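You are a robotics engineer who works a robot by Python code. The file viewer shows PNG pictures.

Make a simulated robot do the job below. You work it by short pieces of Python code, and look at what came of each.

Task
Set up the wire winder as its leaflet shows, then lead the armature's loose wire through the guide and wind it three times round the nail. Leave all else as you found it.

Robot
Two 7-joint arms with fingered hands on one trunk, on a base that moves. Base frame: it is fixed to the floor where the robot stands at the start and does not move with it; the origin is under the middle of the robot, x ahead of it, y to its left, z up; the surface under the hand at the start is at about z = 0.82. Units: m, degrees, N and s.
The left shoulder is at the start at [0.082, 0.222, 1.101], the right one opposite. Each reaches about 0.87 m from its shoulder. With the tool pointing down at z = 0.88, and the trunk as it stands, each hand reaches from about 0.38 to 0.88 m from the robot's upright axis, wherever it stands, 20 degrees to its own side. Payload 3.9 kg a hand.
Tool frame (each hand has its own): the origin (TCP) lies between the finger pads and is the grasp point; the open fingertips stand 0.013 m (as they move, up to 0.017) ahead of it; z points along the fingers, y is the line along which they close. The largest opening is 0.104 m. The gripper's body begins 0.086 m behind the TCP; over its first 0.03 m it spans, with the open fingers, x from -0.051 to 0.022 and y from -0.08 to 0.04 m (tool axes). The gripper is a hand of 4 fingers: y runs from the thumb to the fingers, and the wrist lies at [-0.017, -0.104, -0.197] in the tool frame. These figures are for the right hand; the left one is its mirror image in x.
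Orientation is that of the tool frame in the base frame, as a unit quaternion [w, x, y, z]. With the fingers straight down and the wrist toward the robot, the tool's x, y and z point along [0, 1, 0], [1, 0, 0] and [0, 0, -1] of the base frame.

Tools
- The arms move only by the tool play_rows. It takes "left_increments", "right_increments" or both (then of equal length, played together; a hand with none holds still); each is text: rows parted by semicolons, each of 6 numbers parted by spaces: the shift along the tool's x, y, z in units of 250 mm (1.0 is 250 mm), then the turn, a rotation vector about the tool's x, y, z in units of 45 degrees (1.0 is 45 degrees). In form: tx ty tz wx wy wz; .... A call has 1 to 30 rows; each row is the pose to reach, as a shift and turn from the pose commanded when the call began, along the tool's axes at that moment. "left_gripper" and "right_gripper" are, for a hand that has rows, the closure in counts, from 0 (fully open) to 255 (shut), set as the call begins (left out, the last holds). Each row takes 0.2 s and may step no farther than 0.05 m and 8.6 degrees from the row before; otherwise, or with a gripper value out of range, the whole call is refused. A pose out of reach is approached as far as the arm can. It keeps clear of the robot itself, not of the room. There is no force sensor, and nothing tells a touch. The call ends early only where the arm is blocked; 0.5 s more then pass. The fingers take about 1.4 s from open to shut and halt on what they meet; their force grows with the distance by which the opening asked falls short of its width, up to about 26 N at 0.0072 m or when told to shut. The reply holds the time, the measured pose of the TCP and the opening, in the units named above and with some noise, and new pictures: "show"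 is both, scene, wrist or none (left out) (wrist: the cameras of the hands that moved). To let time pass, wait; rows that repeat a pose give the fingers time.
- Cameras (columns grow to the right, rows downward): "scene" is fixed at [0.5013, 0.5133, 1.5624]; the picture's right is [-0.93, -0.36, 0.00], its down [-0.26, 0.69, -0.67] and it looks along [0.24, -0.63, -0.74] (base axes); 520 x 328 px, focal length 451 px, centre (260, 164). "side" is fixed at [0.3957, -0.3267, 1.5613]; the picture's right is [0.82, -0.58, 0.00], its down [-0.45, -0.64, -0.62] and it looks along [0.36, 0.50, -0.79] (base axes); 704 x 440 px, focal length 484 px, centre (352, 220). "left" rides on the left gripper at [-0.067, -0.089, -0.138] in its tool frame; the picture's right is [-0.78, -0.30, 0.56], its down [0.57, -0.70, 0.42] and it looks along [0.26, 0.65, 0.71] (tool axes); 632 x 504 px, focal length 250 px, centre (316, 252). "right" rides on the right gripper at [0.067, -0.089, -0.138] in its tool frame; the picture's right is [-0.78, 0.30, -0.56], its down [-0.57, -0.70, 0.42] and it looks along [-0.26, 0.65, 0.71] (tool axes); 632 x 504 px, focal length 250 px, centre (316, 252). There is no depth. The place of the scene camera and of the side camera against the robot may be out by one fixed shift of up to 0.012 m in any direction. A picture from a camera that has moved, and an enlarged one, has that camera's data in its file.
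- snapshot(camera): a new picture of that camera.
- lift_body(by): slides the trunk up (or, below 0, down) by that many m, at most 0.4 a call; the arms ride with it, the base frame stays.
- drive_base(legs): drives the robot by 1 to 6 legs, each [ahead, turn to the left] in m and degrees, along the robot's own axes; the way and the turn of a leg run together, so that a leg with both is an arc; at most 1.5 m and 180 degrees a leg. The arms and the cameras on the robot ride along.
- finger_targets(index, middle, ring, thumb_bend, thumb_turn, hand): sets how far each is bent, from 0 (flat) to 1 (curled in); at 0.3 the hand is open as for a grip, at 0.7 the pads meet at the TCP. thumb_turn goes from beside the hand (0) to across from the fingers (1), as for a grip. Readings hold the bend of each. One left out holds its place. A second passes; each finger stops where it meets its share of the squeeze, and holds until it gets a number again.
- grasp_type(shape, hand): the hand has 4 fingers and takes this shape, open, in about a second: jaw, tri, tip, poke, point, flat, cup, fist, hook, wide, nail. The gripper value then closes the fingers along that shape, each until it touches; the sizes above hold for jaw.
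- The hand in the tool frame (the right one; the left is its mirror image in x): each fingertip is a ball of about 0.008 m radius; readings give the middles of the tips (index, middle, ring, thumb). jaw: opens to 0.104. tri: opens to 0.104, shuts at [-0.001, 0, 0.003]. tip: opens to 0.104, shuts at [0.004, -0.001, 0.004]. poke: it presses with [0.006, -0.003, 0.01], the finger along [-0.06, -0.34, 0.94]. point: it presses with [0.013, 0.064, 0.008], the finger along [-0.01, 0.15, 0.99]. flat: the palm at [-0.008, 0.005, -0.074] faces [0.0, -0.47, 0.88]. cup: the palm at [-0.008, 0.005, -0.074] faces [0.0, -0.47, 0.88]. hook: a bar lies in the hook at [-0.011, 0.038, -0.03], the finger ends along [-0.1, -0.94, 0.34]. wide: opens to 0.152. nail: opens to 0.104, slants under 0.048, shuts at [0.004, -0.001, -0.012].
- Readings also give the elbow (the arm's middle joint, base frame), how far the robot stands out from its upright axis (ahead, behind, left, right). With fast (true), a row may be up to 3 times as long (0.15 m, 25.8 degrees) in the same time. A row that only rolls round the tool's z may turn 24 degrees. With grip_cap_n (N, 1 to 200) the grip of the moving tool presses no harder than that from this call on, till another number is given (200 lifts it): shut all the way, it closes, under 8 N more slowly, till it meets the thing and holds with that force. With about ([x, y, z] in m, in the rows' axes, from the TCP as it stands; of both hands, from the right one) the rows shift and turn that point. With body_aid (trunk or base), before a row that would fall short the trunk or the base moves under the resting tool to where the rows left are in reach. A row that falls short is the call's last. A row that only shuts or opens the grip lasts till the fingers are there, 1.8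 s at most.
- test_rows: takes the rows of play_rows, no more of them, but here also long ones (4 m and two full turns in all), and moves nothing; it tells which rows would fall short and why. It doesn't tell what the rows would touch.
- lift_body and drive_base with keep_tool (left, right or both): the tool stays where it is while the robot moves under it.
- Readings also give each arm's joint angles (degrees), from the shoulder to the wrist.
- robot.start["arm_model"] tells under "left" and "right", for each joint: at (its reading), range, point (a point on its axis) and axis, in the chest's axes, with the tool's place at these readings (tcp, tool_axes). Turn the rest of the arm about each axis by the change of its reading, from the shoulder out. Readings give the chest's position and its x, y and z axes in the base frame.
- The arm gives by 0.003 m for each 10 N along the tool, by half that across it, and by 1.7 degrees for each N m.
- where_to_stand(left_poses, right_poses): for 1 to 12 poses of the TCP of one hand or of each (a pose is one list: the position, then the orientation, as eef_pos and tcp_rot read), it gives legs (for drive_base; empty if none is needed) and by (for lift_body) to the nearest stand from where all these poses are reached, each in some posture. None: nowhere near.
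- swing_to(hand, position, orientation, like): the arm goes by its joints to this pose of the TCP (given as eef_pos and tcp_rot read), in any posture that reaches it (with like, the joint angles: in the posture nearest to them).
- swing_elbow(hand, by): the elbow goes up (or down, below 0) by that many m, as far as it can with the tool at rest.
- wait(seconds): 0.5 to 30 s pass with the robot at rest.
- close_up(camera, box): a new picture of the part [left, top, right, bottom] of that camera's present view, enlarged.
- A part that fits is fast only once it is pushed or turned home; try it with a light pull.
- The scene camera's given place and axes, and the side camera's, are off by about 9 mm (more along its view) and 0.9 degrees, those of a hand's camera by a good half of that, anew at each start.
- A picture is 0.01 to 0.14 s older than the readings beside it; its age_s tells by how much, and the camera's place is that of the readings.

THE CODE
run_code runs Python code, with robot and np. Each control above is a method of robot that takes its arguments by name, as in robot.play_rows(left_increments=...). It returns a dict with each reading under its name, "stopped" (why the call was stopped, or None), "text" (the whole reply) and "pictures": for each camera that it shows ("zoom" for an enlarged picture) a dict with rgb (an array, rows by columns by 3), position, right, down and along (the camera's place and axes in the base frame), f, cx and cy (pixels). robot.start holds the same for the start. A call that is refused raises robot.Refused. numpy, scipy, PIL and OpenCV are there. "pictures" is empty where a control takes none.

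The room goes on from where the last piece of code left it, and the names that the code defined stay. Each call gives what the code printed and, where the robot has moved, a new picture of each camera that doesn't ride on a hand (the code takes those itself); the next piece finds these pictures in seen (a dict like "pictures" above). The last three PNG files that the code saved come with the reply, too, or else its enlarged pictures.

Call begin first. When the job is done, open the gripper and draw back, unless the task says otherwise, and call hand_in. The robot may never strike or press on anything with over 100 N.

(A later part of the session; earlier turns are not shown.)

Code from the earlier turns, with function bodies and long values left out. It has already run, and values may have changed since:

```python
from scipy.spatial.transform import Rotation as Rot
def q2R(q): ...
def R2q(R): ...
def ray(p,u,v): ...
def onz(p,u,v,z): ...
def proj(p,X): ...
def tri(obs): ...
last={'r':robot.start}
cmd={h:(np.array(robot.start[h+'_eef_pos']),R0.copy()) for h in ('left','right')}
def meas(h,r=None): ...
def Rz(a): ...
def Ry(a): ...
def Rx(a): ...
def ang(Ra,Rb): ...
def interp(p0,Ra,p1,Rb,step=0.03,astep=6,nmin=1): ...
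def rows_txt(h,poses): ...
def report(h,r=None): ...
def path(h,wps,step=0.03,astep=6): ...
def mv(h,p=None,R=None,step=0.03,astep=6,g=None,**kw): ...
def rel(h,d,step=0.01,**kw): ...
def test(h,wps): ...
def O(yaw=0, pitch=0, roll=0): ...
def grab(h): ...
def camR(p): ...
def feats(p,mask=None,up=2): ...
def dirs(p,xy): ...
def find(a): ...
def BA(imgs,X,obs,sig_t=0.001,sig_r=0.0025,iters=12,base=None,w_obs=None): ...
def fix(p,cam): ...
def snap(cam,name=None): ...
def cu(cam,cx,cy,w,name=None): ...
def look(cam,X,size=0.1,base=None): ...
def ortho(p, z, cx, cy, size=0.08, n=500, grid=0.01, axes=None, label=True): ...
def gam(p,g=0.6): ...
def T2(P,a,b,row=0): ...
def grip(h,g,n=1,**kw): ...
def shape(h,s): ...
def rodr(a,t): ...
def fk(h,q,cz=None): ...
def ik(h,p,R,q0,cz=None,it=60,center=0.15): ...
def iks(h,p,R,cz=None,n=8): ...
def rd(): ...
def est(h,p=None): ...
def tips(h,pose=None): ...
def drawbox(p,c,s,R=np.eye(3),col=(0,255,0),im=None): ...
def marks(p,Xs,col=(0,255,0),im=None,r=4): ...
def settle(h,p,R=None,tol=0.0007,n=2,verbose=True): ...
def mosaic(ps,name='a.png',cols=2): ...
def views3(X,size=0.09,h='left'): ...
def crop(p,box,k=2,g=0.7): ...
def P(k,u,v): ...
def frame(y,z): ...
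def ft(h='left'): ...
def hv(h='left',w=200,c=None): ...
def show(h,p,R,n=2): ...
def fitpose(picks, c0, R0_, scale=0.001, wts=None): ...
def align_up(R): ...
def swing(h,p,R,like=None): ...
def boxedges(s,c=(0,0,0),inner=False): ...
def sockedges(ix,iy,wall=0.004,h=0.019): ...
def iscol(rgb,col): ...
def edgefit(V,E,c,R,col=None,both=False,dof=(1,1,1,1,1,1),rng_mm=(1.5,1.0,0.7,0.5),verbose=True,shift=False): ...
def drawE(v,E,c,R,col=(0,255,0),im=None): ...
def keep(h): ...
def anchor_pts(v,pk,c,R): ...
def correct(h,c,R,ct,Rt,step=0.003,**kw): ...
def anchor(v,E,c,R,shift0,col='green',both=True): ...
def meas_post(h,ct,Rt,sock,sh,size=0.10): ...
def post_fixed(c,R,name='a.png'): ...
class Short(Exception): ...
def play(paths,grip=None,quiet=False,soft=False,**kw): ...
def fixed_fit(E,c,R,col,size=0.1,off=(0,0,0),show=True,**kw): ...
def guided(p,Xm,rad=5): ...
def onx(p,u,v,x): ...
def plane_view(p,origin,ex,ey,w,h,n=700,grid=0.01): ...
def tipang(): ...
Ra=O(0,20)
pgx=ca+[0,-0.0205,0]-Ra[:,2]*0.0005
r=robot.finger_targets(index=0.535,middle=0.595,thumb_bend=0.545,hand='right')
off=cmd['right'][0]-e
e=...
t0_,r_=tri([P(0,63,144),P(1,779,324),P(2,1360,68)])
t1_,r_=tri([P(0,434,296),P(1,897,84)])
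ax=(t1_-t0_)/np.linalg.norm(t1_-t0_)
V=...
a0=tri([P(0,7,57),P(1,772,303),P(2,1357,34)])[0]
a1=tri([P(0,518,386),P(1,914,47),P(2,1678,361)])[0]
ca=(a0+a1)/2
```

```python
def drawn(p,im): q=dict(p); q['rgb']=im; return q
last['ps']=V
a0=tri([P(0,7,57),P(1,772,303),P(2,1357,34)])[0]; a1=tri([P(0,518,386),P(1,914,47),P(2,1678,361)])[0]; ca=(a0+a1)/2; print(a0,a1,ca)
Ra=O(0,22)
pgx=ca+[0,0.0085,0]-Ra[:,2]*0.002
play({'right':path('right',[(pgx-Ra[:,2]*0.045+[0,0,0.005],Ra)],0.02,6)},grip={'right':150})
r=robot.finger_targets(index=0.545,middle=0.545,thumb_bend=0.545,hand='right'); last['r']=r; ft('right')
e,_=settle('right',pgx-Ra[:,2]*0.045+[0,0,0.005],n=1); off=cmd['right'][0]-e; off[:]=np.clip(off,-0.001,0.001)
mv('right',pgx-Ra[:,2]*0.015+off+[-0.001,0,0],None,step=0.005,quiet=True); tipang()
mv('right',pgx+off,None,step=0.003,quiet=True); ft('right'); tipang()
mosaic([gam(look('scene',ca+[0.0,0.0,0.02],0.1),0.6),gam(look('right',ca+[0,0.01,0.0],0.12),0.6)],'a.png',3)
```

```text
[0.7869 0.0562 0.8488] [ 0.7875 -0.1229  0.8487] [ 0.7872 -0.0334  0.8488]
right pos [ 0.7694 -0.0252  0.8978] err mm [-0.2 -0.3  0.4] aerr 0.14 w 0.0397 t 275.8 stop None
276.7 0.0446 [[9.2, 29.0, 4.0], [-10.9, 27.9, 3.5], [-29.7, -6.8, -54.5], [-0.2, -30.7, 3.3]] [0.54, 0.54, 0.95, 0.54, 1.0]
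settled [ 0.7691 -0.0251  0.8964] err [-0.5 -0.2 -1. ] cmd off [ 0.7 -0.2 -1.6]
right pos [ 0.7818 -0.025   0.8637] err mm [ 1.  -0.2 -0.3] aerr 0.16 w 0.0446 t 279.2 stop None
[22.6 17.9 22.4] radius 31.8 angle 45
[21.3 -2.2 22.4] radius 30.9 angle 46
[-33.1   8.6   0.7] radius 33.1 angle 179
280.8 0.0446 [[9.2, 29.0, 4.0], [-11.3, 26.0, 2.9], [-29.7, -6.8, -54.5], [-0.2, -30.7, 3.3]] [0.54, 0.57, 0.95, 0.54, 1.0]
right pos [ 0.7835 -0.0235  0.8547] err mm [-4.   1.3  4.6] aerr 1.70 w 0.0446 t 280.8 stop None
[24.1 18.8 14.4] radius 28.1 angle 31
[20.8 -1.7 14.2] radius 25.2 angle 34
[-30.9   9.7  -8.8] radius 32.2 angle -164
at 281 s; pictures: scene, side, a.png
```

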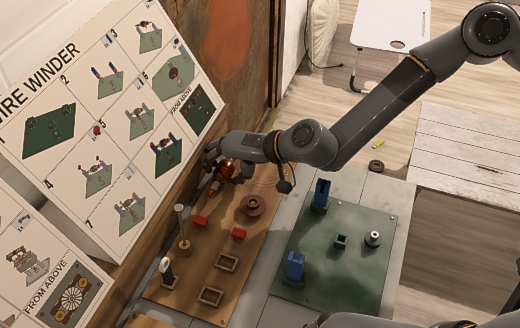

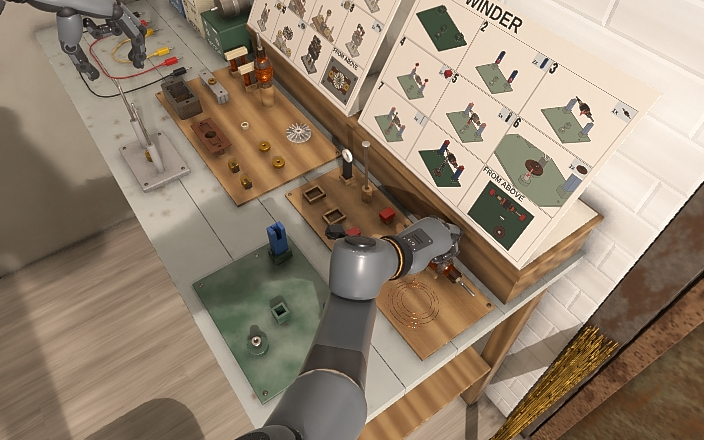

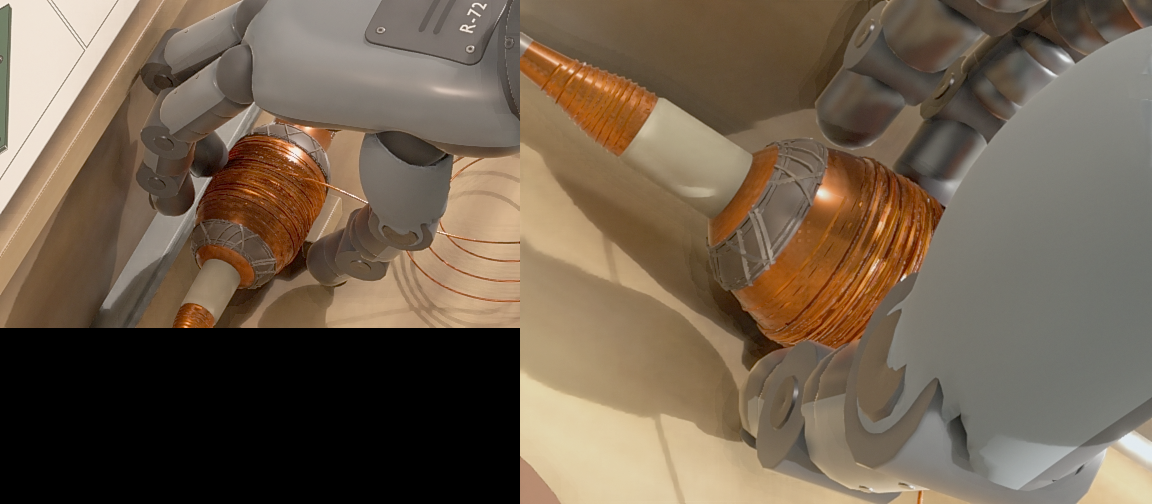

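```python
Ra=O(0,27)
pgx=ca+[0,0.0085,0]-Ra[:,2]*0.005
mv('right',pgx+[-0.0005,0,0.0005],Ra,step=0.002,astep=2,quiet=True); ft('right'); tipang()
r=robot.finger_targets(index=0.555,middle=0.55,thumb_bend=0.57,hand='right'); last['r']=r; ft('right'); tipang()
```

```text
282.0 0.0435 [[9.2, 29.0, 4.0], [-11.8, 26.5, 3.0], [-29.7, -6.8, -54.5], [-0.1, -29.3, 2.2]] [0.54, 0.56, 0.95, 0.53, 1.0]
right pos [ 0.7842 -0.0248  0.8541] err mm [-0.2  0.1  0.4] aerr 0.29 w 0.0435 t 282.0 stop None
[24.4 17.9 14.9] radius 28.6 angle 32
[21.6 -3.1 14.7] radius 26.2 angle 34
[-28.5   8.7  -9.7] radius 30.1 angle -161
283.2 0.0404 [[9.3, 27.2, 3.4], [-10.9, 27.2, 3.7], [-29.7, -6.8, -54.5], [0.2, -26.7, 1.7]] [0.55, 0.55, 0.95, 0.54, 1.0]
right pos [ 0.784  -0.025   0.8539] err mm [-0.4 -0.1  0.2] aerr 0.20 w 0.0404 t 283.2 stop None
[22.8 18.1 14.5] radius 27.0 angle 33
[22.9 -2.1 14.2] radius 26.9 angle 32
[-26.    9.2  -8.5] radius 27.4 angle -162
at 283 s; pictures: scene, side
```

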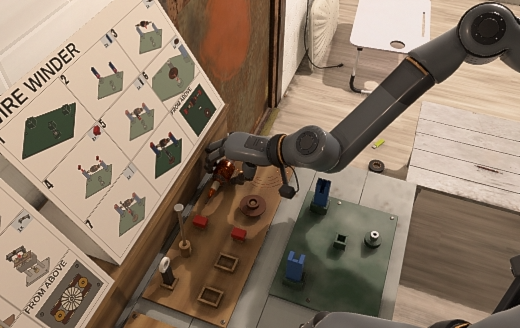

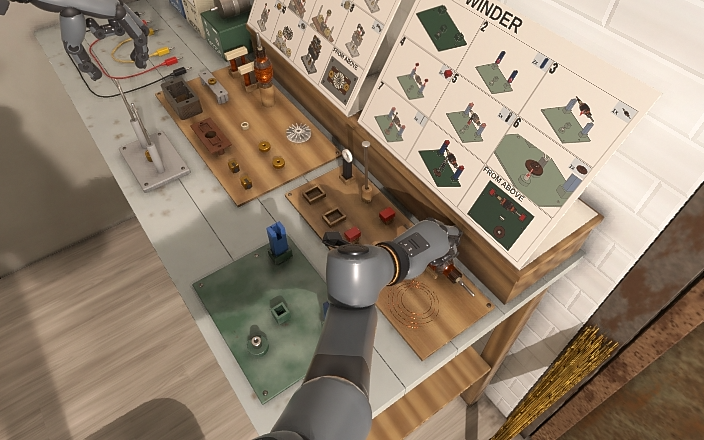

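```python
mv('right',cmd['right'][0]+[0.0015,0,-0.0035],O(0,26),step=0.001,astep=2,quiet=True); ft('right'); tipang()
grip('right',178,grip_cap_n=200); ft('right'); rd(); ft('right'); tipang()
```

```text
284.5 0.0396 [[9.3, 27.2, 3.4], [-10.9, 27.2, 3.7], [-29.7, -6.8, -54.5], [0.7, -26.6, 1.9]] [0.55, 0.55, 0.95, 0.54, 1.0]
right pos [ 0.7846 -0.0243  0.8524] err mm [-1.3  0.6  2.2] aerr 0.27 w 0.0396 t 284.5 stop None
[23.8 18.6 12.9] radius 27.1 angle 29
[23.9 -1.6 12.7] radius 27.1 angle 28
[-25.2  10.   -9.4] radius 26.9 angle -160
285.4 0.0316 [[9.4, 23.9, 3.6], [-11.6, 24.9, 3.8], [-29.8, -6.6, -59.4], [0.9, -23.3, 3.5]] [0.58, 0.57, 0.99, 0.58, 1.0]
286.0 0.0322 [[9.4, 23.9, 3.6], [-11.6, 24.9, 3.8], [-29.8, -6.9, -62.7], [-0.2, -25.1, 3.3]] [0.58, 0.57, 1.0, 0.58, 1.0]
right pos [ 0.785  -0.0236  0.8524] err mm [-0.9  1.3  2.2] aerr 0.25 w 0.0322 t 286.0 stop None
[20.4 18.8 10.7] radius 23.1 angle 28
[21.4 -2.2 11.1] radius 24.1 angle 27
[-23.8   9.2 -10.5] radius 26.0 angle -156
at 286 s; pictures: scene, side
```

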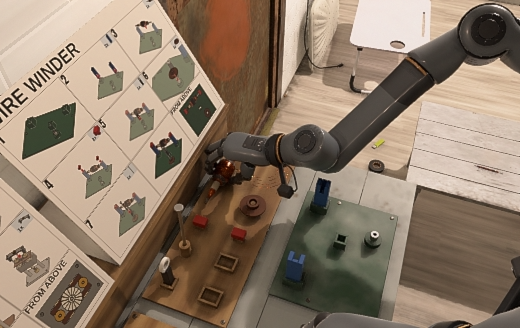

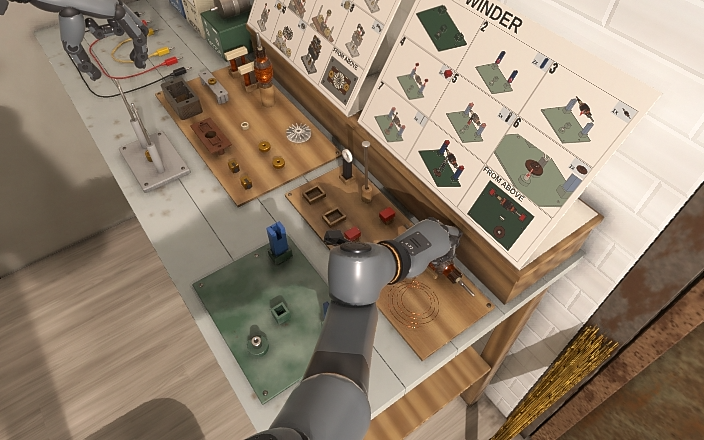

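```python
h0=hv('right',300,(270,290))
rel('right',[-0.002,0,0.007],step=0.0015); ft('right'); h1=hv('right',300,(270,290))
rd();rd();rd();rd(); ft('right'); h2=hv('right',300,(270,290))
mosaic([h0,h1,h2],'a.png',3)
```

```text
right pos [ 0.7858 -0.0243  0.8567] err mm [ 1.9  0.6 -0.5] aerr 0.30 w 0.0324 t 287.5 stop None
287.5 0.0324 [[8.7, 23.3, 3.5], [-10.9, 24.5, 4.6], [-29.7, -4.0, -63.9], [-0.2, -25.1, 3.3]] [0.58, 0.57, 1.0, 0.58, 1.0]
289.7 0.0309 [[8.8, 22.8, 4.2], [-11.2, 24.2, 4.3], [-29.4, -5.9, -59.6], [0.1, -26.1, 2.5]] [0.58, 0.57, 0.99, 0.58, 1.0]
at 290 s; pictures: scene, side, a.png
```

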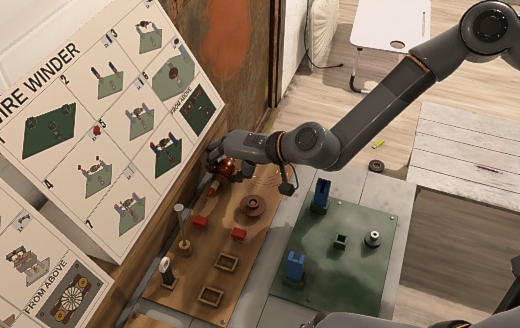

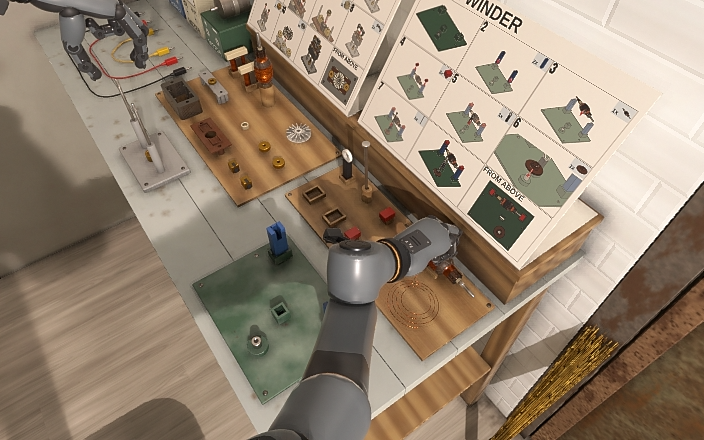

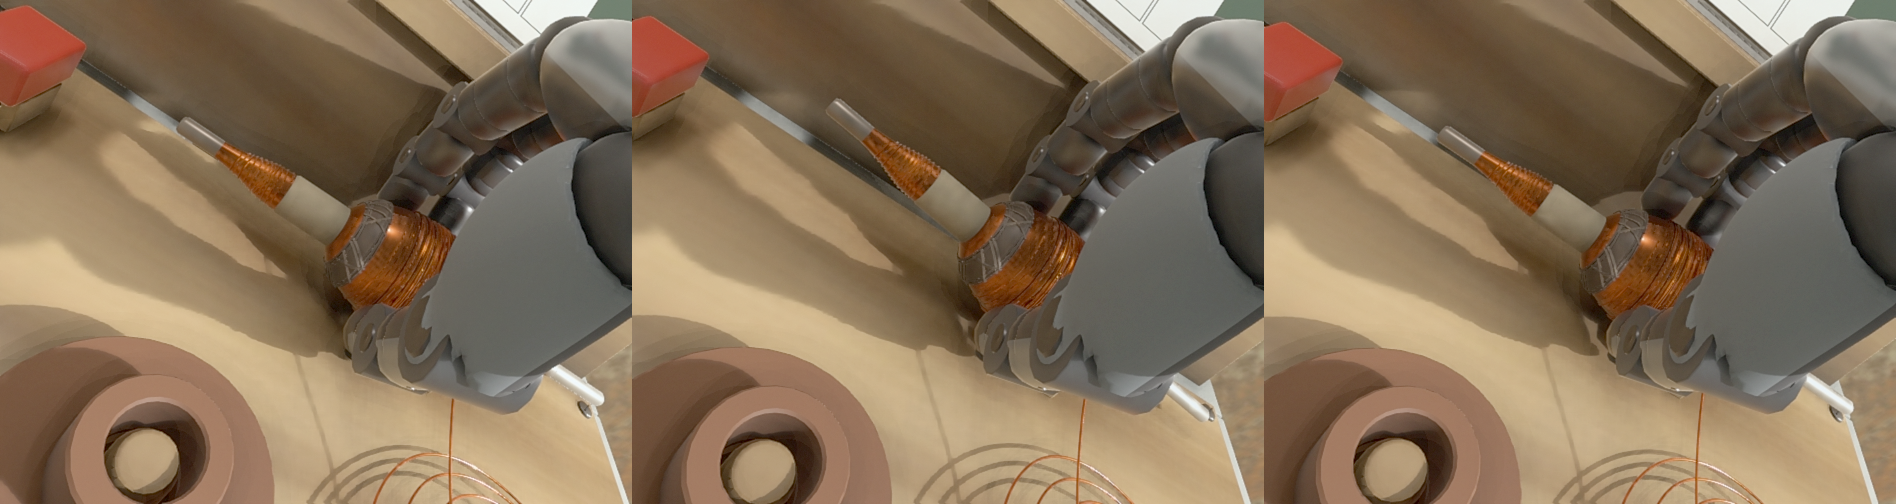

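```python
grip('right',158)
V=[gam(look('right',ca+[0,0.0,0.0],0.22),0.65),gam(look('scene',ca+[-0.02,0.0,0.0],0.26),0.65),gam(look('side',ca+[-0.01,0.0,0.0],0.26),0.65)]
mosaic([drawn(v,marks(v,[a0,a1])) for v in V],'a.png',3); ft('right'); tipang()
```

```text
291.0 0.0394 [[8.8, 26.6, 3.6], [-9.9, 27.3, 4.5], [-30.7, -7.1, -54.8], [-1.2, -28.7, 3.0]] [0.55, 0.54, 0.96, 0.55, 1.0]
right pos [ 0.7851 -0.0243  0.8566] err mm [ 1.2  0.6 -0.6] aerr 0.27 w 0.0394 t 291.0 stop None
[23.5 17.6 17.4] radius 29.2 angle 37
[24.5 -1.1 17. ] radius 29.8 angle 35
[-26.5   7.6  -6.2] radius 27.2 angle -167
at 291 s; pictures: scene, side, a.png
```

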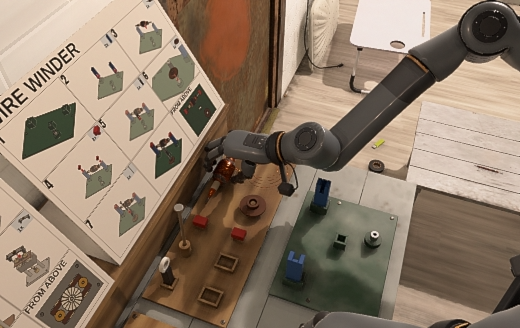

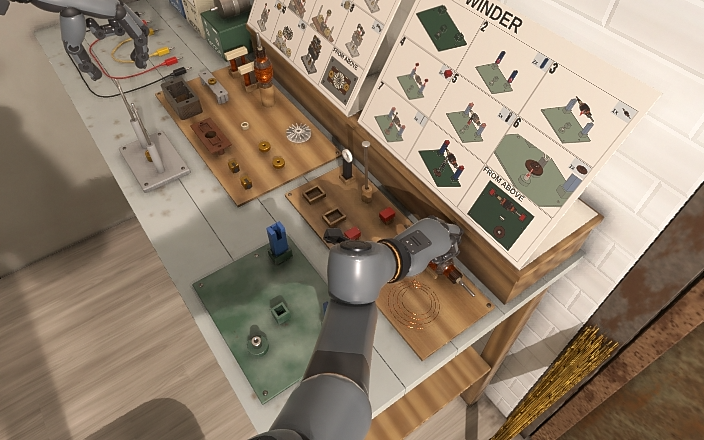

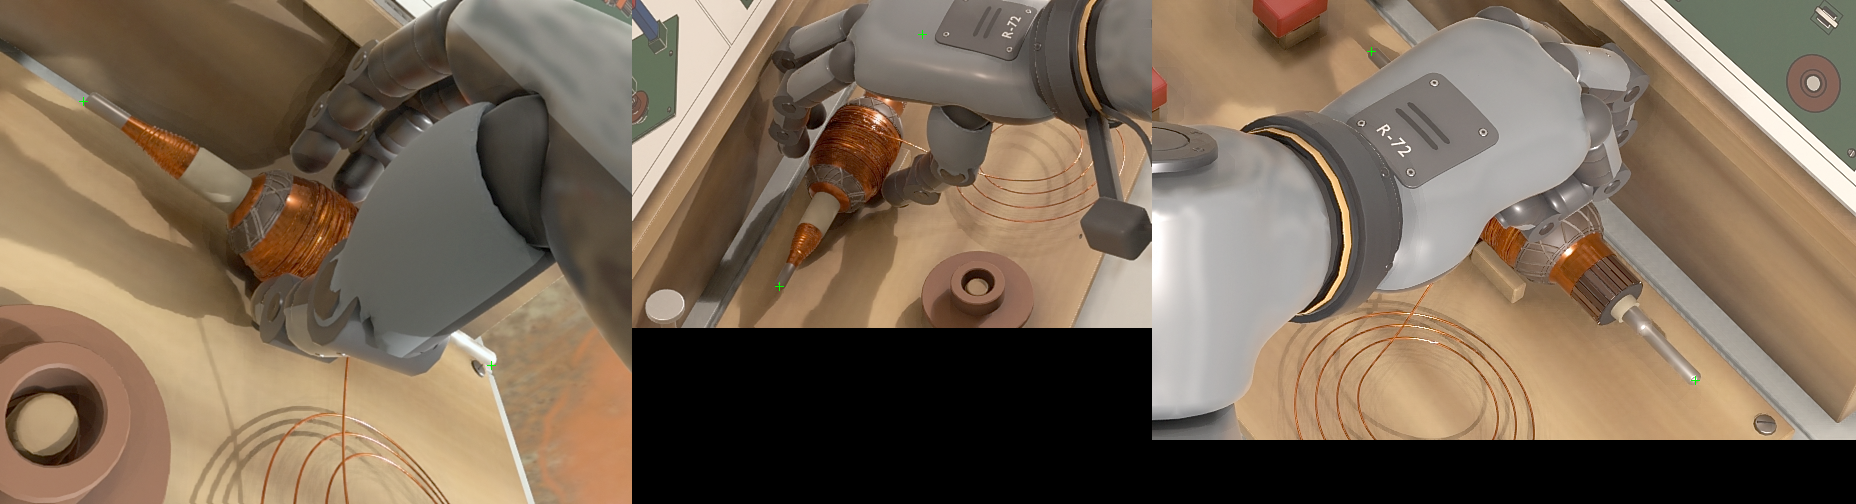

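```python
mv('right',[0.7862,-0.0262,0.8498],None,step=0.0015,quiet=True); ft('right'); tipang()
grip('right',255); ft('right'); rd(); ft('right'); tipang()
h0=hv('right',300,(270,290))
rel('right',[-0.001,0,0.007],step=0.0015); ft('right'); h1=hv('right',300,(270,290))
rd();rd();rd();rd(); ft('right'); h2=hv('right',300,(270,290))
mosaic([h0,h1,h2],'a.png',3)
```

```text
292.4 0.0397 [[9.5, 28.3, 3.7], [-9.9, 27.3, 4.5], [-29.9, -7.4, -53.9], [0.4, -28.4, 2.7]] [0.55, 0.54, 0.95, 0.55, 1.0]
right pos [ 0.7858 -0.0248  0.8525] err mm [-0.4  1.4  2.7] aerr 0.27 w 0.0397 t 292.4 stop None
[25.4 18.3 13.4] radius 28.7 angle 28
[24.8 -1.1 12.3] radius 27.7 angle 26
[-26.1   9.3 -10.5] radius 28.1 angle -158
293.7 0.0297 [[8.4, 22.0, 4.7], [-11.5, 22.6, 3.8], [-30.2, -6.9, -60.2], [1.2, -24.6, 2.5]] [0.59, 0.58, 0.99, 0.6, 1.0]
294.2 0.0298 [[8.4, 22.0, 4.7], [-11.5, 22.6, 3.8], [-30.1, -5.3, -62.7], [1.2, -24.6, 2.5]] [0.59, 0.58, 1.0, 0.6, 1.0]
right pos [ 0.7867 -0.0239  0.8523] err mm [0.5 2.3 2.5] aerr 0.33 w 0.0298 t 294.2 stop None
[20.8 17.9  9.2] radius 22.7 angle 24
[20.9 -2.  10.3] radius 23.3 angle 26
[-22.   10.7  -9.3] radius 23.9 angle -157
right pos [ 0.7875 -0.0246  0.8537] err mm [ 2.3  1.6 -3.1] aerr 0.23 w 0.0292 t 295.6 stop None
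295.6 0.0292 [[8.4, 22.0, 4.7], [-11.5, 22.6, 3.8], [-29.8, -5.2, -63.6], [1.3, -25.4, 3.1]] [0.6, 0.59, 1.0, 0.6, 1.0]
297.6 0.0277 [[8.4, 22.0, 4.7], [-11.5, 22.6, 3.8], [-29.8, -5.2, -63.6], [1.3, -25.4, 3.1]] [0.6, 0.59, 1.0, 0.6, 1.0]
at 298 s; pictures: scene, side, a.png
```

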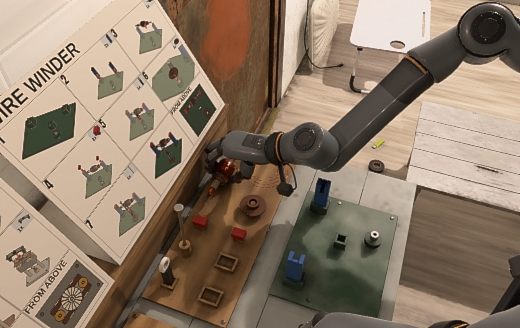

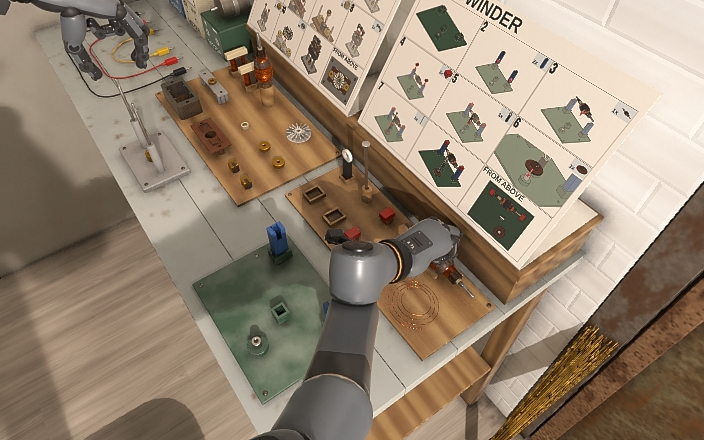

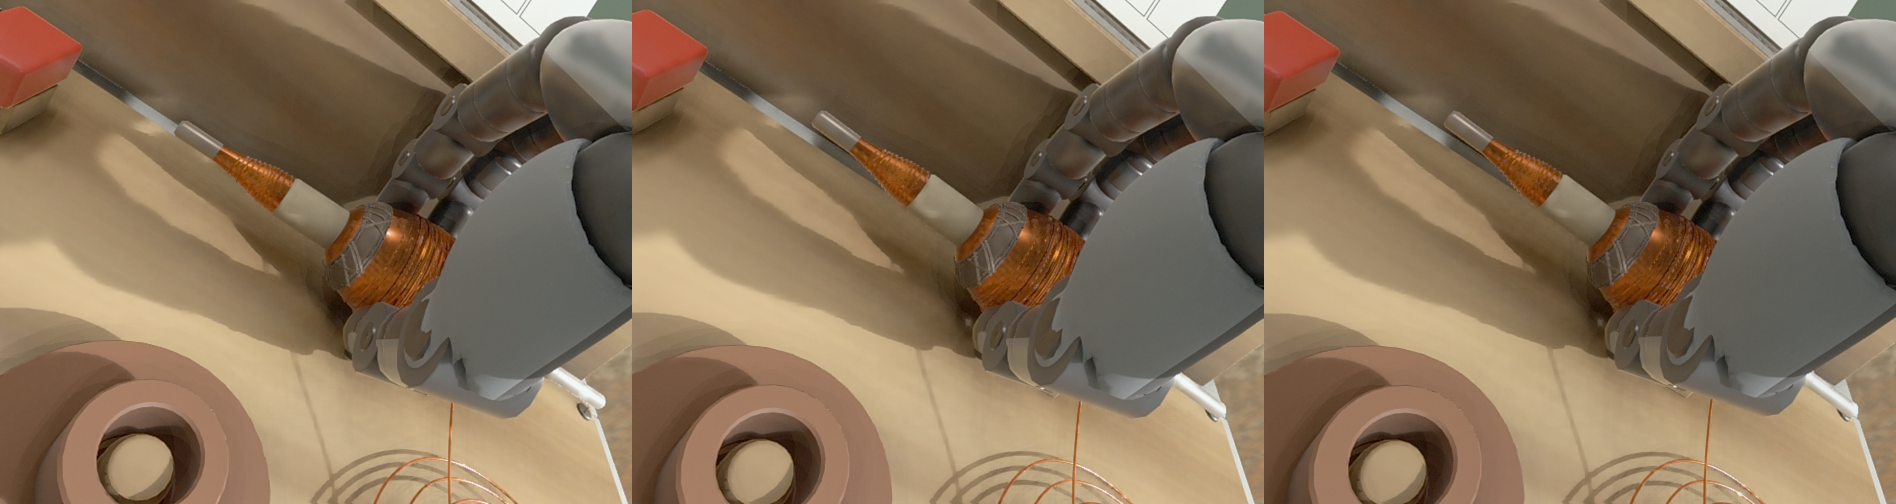

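```python
rel('right',[-0.002,0,0.005],step=0.001); ft('right'); h1=hv('right',300,(270,290))
rd();rd();rd();rd(); ft('right'); h2=hv('right',300,(270,290)); report('right')
s=gam(look('side',ca+[-0.01,-0.03,0.0],0.2),0.65)
mosaic([h1,h2,marks(s,[a0,a1])],'a.png',3)
```

```text
right pos [ 0.7839 -0.0269  0.8589] err mm [ 0.7 -0.7 -2.9] aerr 0.20 w 0.0278 t 299.0 stop None
299.0 0.0278 [[9.4, 21.3, 4.2], [-11.5, 22.6, 3.8], [-29.8, -5.2, -63.6], [-1.0, -24.1, 3.1]] [0.6, 0.58, 1.0, 0.6, 1.0]
301.1 0.0278 [[9.4, 21.3, 4.2], [-11.1, 22.1, 3.8], [-29.8, -5.2, -63.6], [0.2, -25.3, 1.9]] [0.6, 0.59, 1.0, 0.6, 1.0]
right pos [ 0.7838 -0.026   0.8608] err mm [ 0.6  0.2 -1. ] aerr 0.01 w 0.0278 t 301.1 stop None
at 301 s; pictures: scene, side, a.png
```

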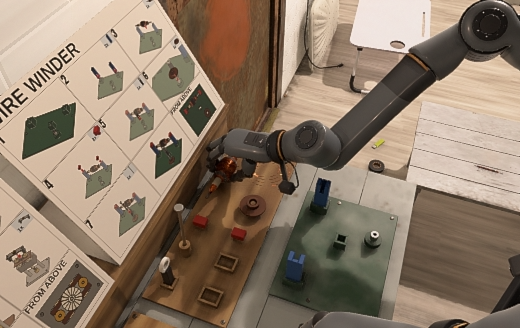

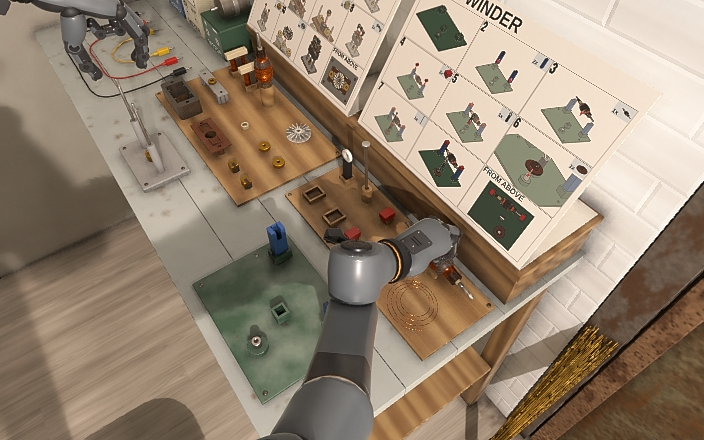

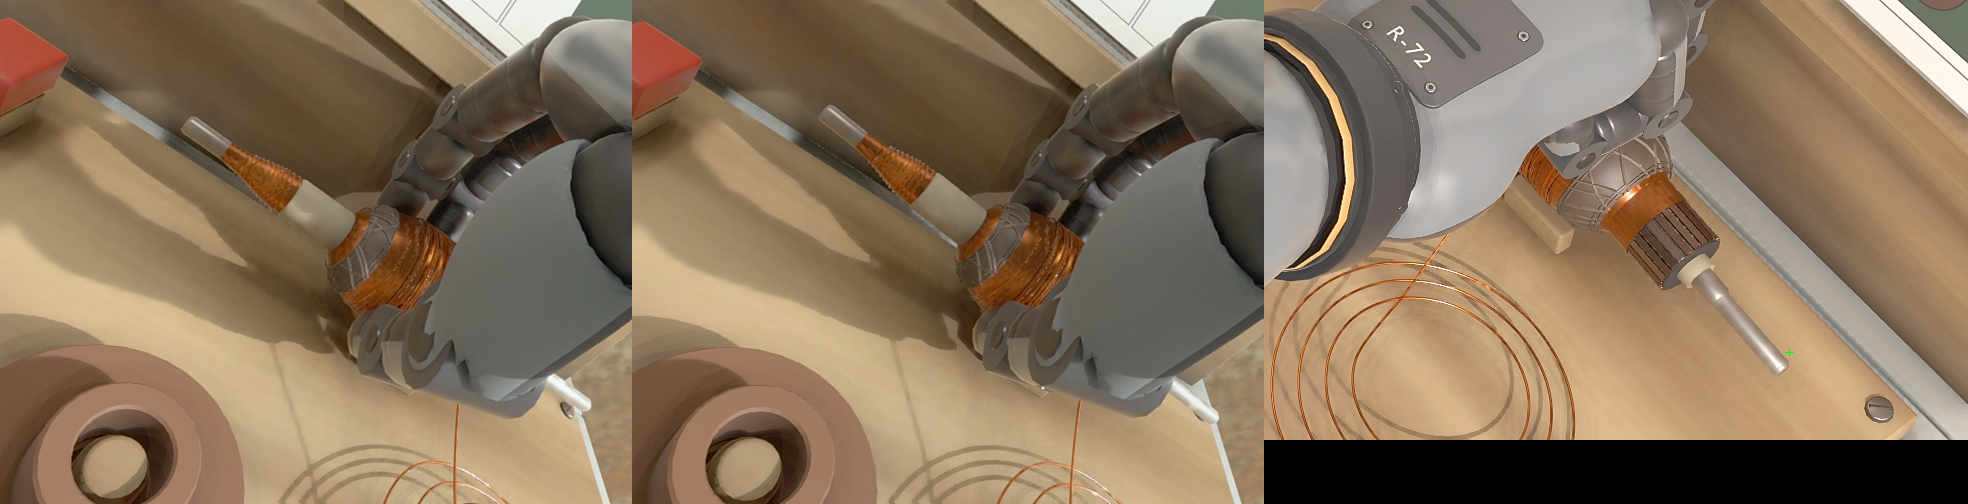

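```python
p0=cmd['right'][0].copy()
play({'right':path('right',[(p0+[-0.001,-0.012,0.003],None),(p0+[-0.002,-0.035,0.003],None)],0.006)}); ft('right')
h1=hv('right',300,(270,290)); s1=gam(look('side',ca+[-0.02,-0.06,0.0],0.22),0.65); s2=gam(look('scene',ca+[-0.02,-0.04,0.0],0.24),0.65)
mosaic([h1,s1,s2],'a.png',3)
```

```text
right pos [ 0.7817 -0.061   0.8649] err mm [0.5 0.2 0.1] aerr 0.22 w 0.0277 t 302.9 stop None
302.9 0.0277 [[9.4, 21.3, 4.2], [-11.1, 22.1, 3.8], [-29.8, -5.2, -63.6], [0.2, -25.3, 1.9]] [0.6, 0.59, 1.0, 0.6, 1.0]
at 303 s; pictures: scene, side, a.png
```

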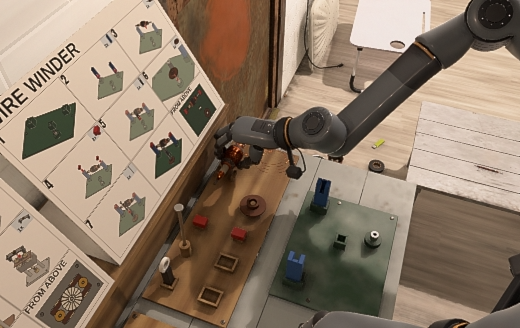

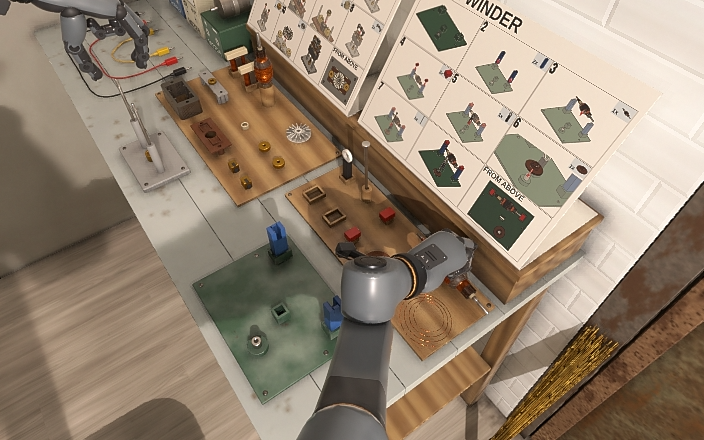

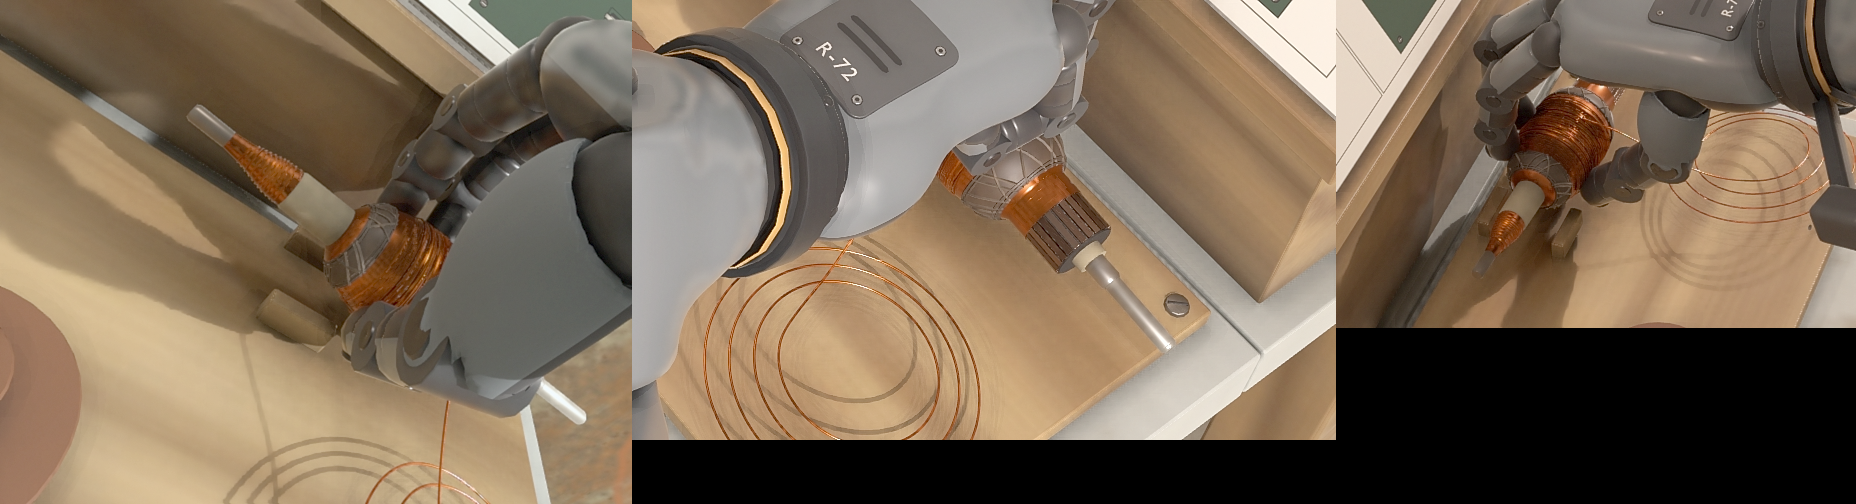

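```python
p0=cmd['right'][0].copy()
play({'right':path('right',[(p0+[-0.002,-0.015,0.0],None),(p0+[-0.025,-0.015,0.0],None)],0.006)}); ft('right')
h1=hv('right',300,(270,290))
p0=cmd['right'][0].copy()
play({'right':path('right',[(p0+[-0.02,0,0.005],None),(p0,None),(p0+[-0.01,0.015,0.01],None),(p0,None)]*2,0.012)}); ft('right')
h2=hv('right',300,(270,290))
last['r']=robot.wait(seconds=6); ft('right')
h3=hv('right',300,(270,290))
mosaic([h1,h2,h3],'a.png',3)
```

```text
right pos [ 0.7564 -0.0749  0.8663] err mm [0.2 1.3 1.5] aerr 0.25 w 0.0277 t 304.7 stop None
304.7 0.0277 [[9.4, 21.3, 4.2], [-11.1, 22.1, 3.8], [-29.8, -5.2, -63.6], [0.2, -25.3, 1.9]] [0.6, 0.59, 1.0, 0.6, 1.0]
right pos [ 0.755  -0.0763  0.8663] err mm [-1.2 -0.1  1.5] aerr 0.16 w 0.0275 t 308.4 stop None
308.4 0.0275 [[9.4, 21.3, 4.2], [-11.1, 22.1, 3.8], [-29.8, -5.2, -63.6], [0.2, -25.3, 1.9]] [0.6, 0.59, 1.0, 0.6, 1.0]
314.4 0.0269 [[9.4, 21.3, 4.2], [-11.1, 22.1, 3.8], [-29.8, -5.2, -63.6], [-0.4, -24.6, 2.9]] [0.6, 0.59, 1.0, 0.6, 1.0]
at 314 s; pictures: scene, side, a.png
```

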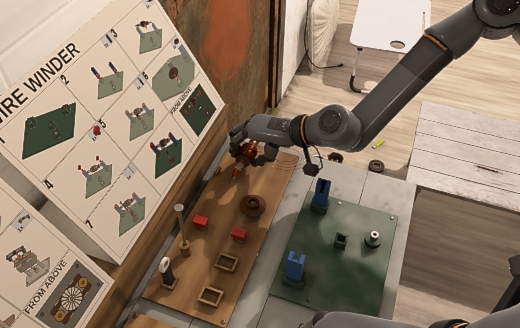

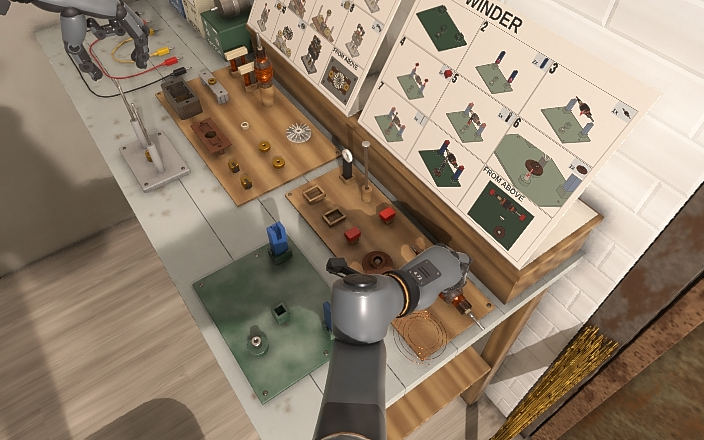

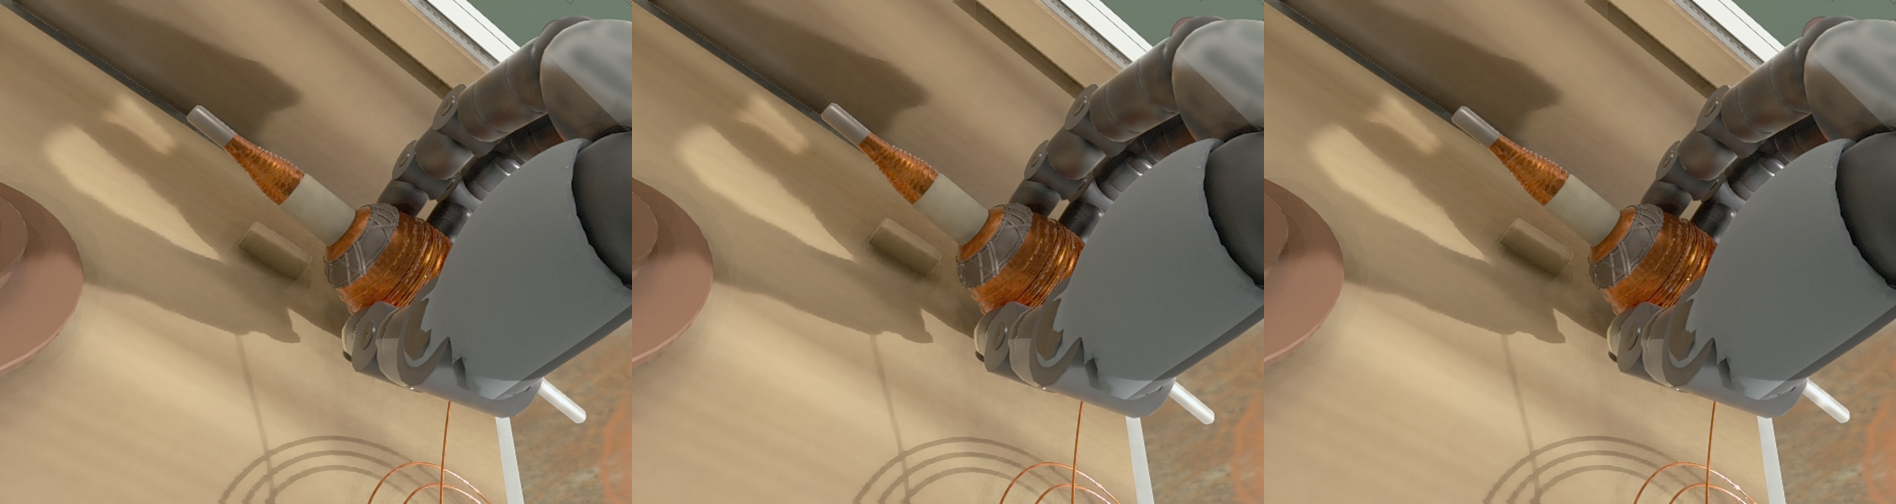

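```python
e,Re=est('right')
V=[h3,gam(look('side',e+[-0.03,-0.03,-0.01],0.28),0.7),gam(look('scene',e+[-0.03,-0.01,-0.01],0.26),0.7)]
mosaic(V,'a.png',3); print(e)
```

```text
[ 0.755  -0.0765  0.8666]
at 314 s; pictures: a.png
```

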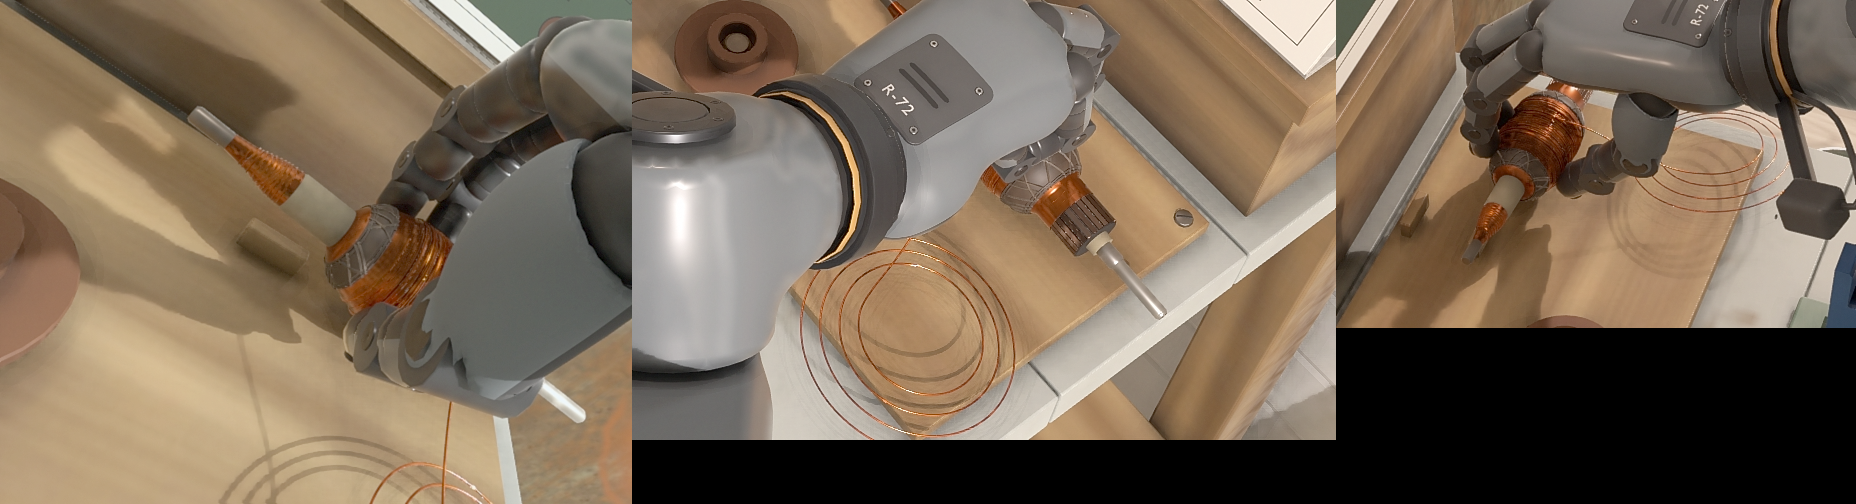

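```python
tl,r1=tri([P(0,193,111),P(2,1467,259)]); tr_,r2=tri([P(0,581,419),P(1,1162,315)]); print(tl,r1,tr_,r2,np.linalg.norm(tl-tr_))
def rot_between(u,v):
    u=u/np.linalg.norm(u); v=np.array(v,float)/np.linalg.norm(v); ax=np.cross(u,v); s=np.linalg.norm(ax)
    return np.eye(3) if s<1e-9 else Rot.from_rotvec(ax/s*np.arctan2(s,u@v)).as_matrix()
tin=[Re.T@(tl-e),Re.T@(tr_-e)]
mid_t=np.array([0.5751,0.057,0.0])
Rarm=rot_between(tl-tr_,[0,1,0])@Re; print(ang(Rarm,Re))
def tcp_for(mid,Rh): return np.array(mid)-Rh@(tin[0]+tin[1])/2
wps=[(cmd['right'][0]+[-0.01,0,0.04],Rarm),(tcp_for([0.70,-0.05,0.955],Rarm),None),(tcp_for([0.60,0.04,0.955],Rarm),None),(tcp_for([0.5751,0.057,0.945],Rarm),None),(tcp_for([0.5751,0.057,0.918],Rarm),None)]
test('right',[(p,Rarm) for p,_ in wps])
play({'right':path('right',wps,0.010,2)}); ft('right'); print(last['r']['right_joint angles'])
e,Re=est('right'); tips_=[e+Re@t for t in tin]; print(tips_)
b=snap('right')
V=[gam(look('right',tips_[0],0.06,b)),gam(look('side',tips_[0],0.1)),gam(look('scene',tips_[0],0.1)),gam(look('right',tips_[1],0.06,b)),gam(look('side',tips_[1],0.1)),gam(look('scene',tips_[1],0.1))]
mosaic([drawn(v,marks(v,tips_)) for v in V],'a.png',3)
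```

```text
[0.7563 0.0029 0.8696] [0.0001, 0.0001] [ 0.756  -0.1756  0.8522] [0.0002, 0.0002] 0.17932544205348666
5.5479006550215
every row is in reach
right fingertips at the last pose, as now bent (base frame): [[0.595, 0.077, 0.927], [0.596, 0.057, 0.93], [0.542, 0.043, 0.981], [0.553, 0.066, 0.909]]
right pos [0.5745 0.0672 0.9227] err mm [ 0.6 -0.2 -0.1] aerr 0.22 w 0.0271 t 322.3 stop None
322.3 0.0271 [[9.4, 21.3, 4.2], [-11.1, 22.1, 3.8], [-29.8, -5.2, -63.6], [0.9, -24.7, 2.7]] [0.6, 0.59, 1.0, 0.6, 1.0]
[117.6, 32.5, -116.3, 116.8, 39.9, -74.4, 125.4]
[array([0.5754, 0.1468, 0.9177]), array([ 0.5751, -0.0326,  0.9183])]
at 323 s; pictures: scene, side, a.png
```

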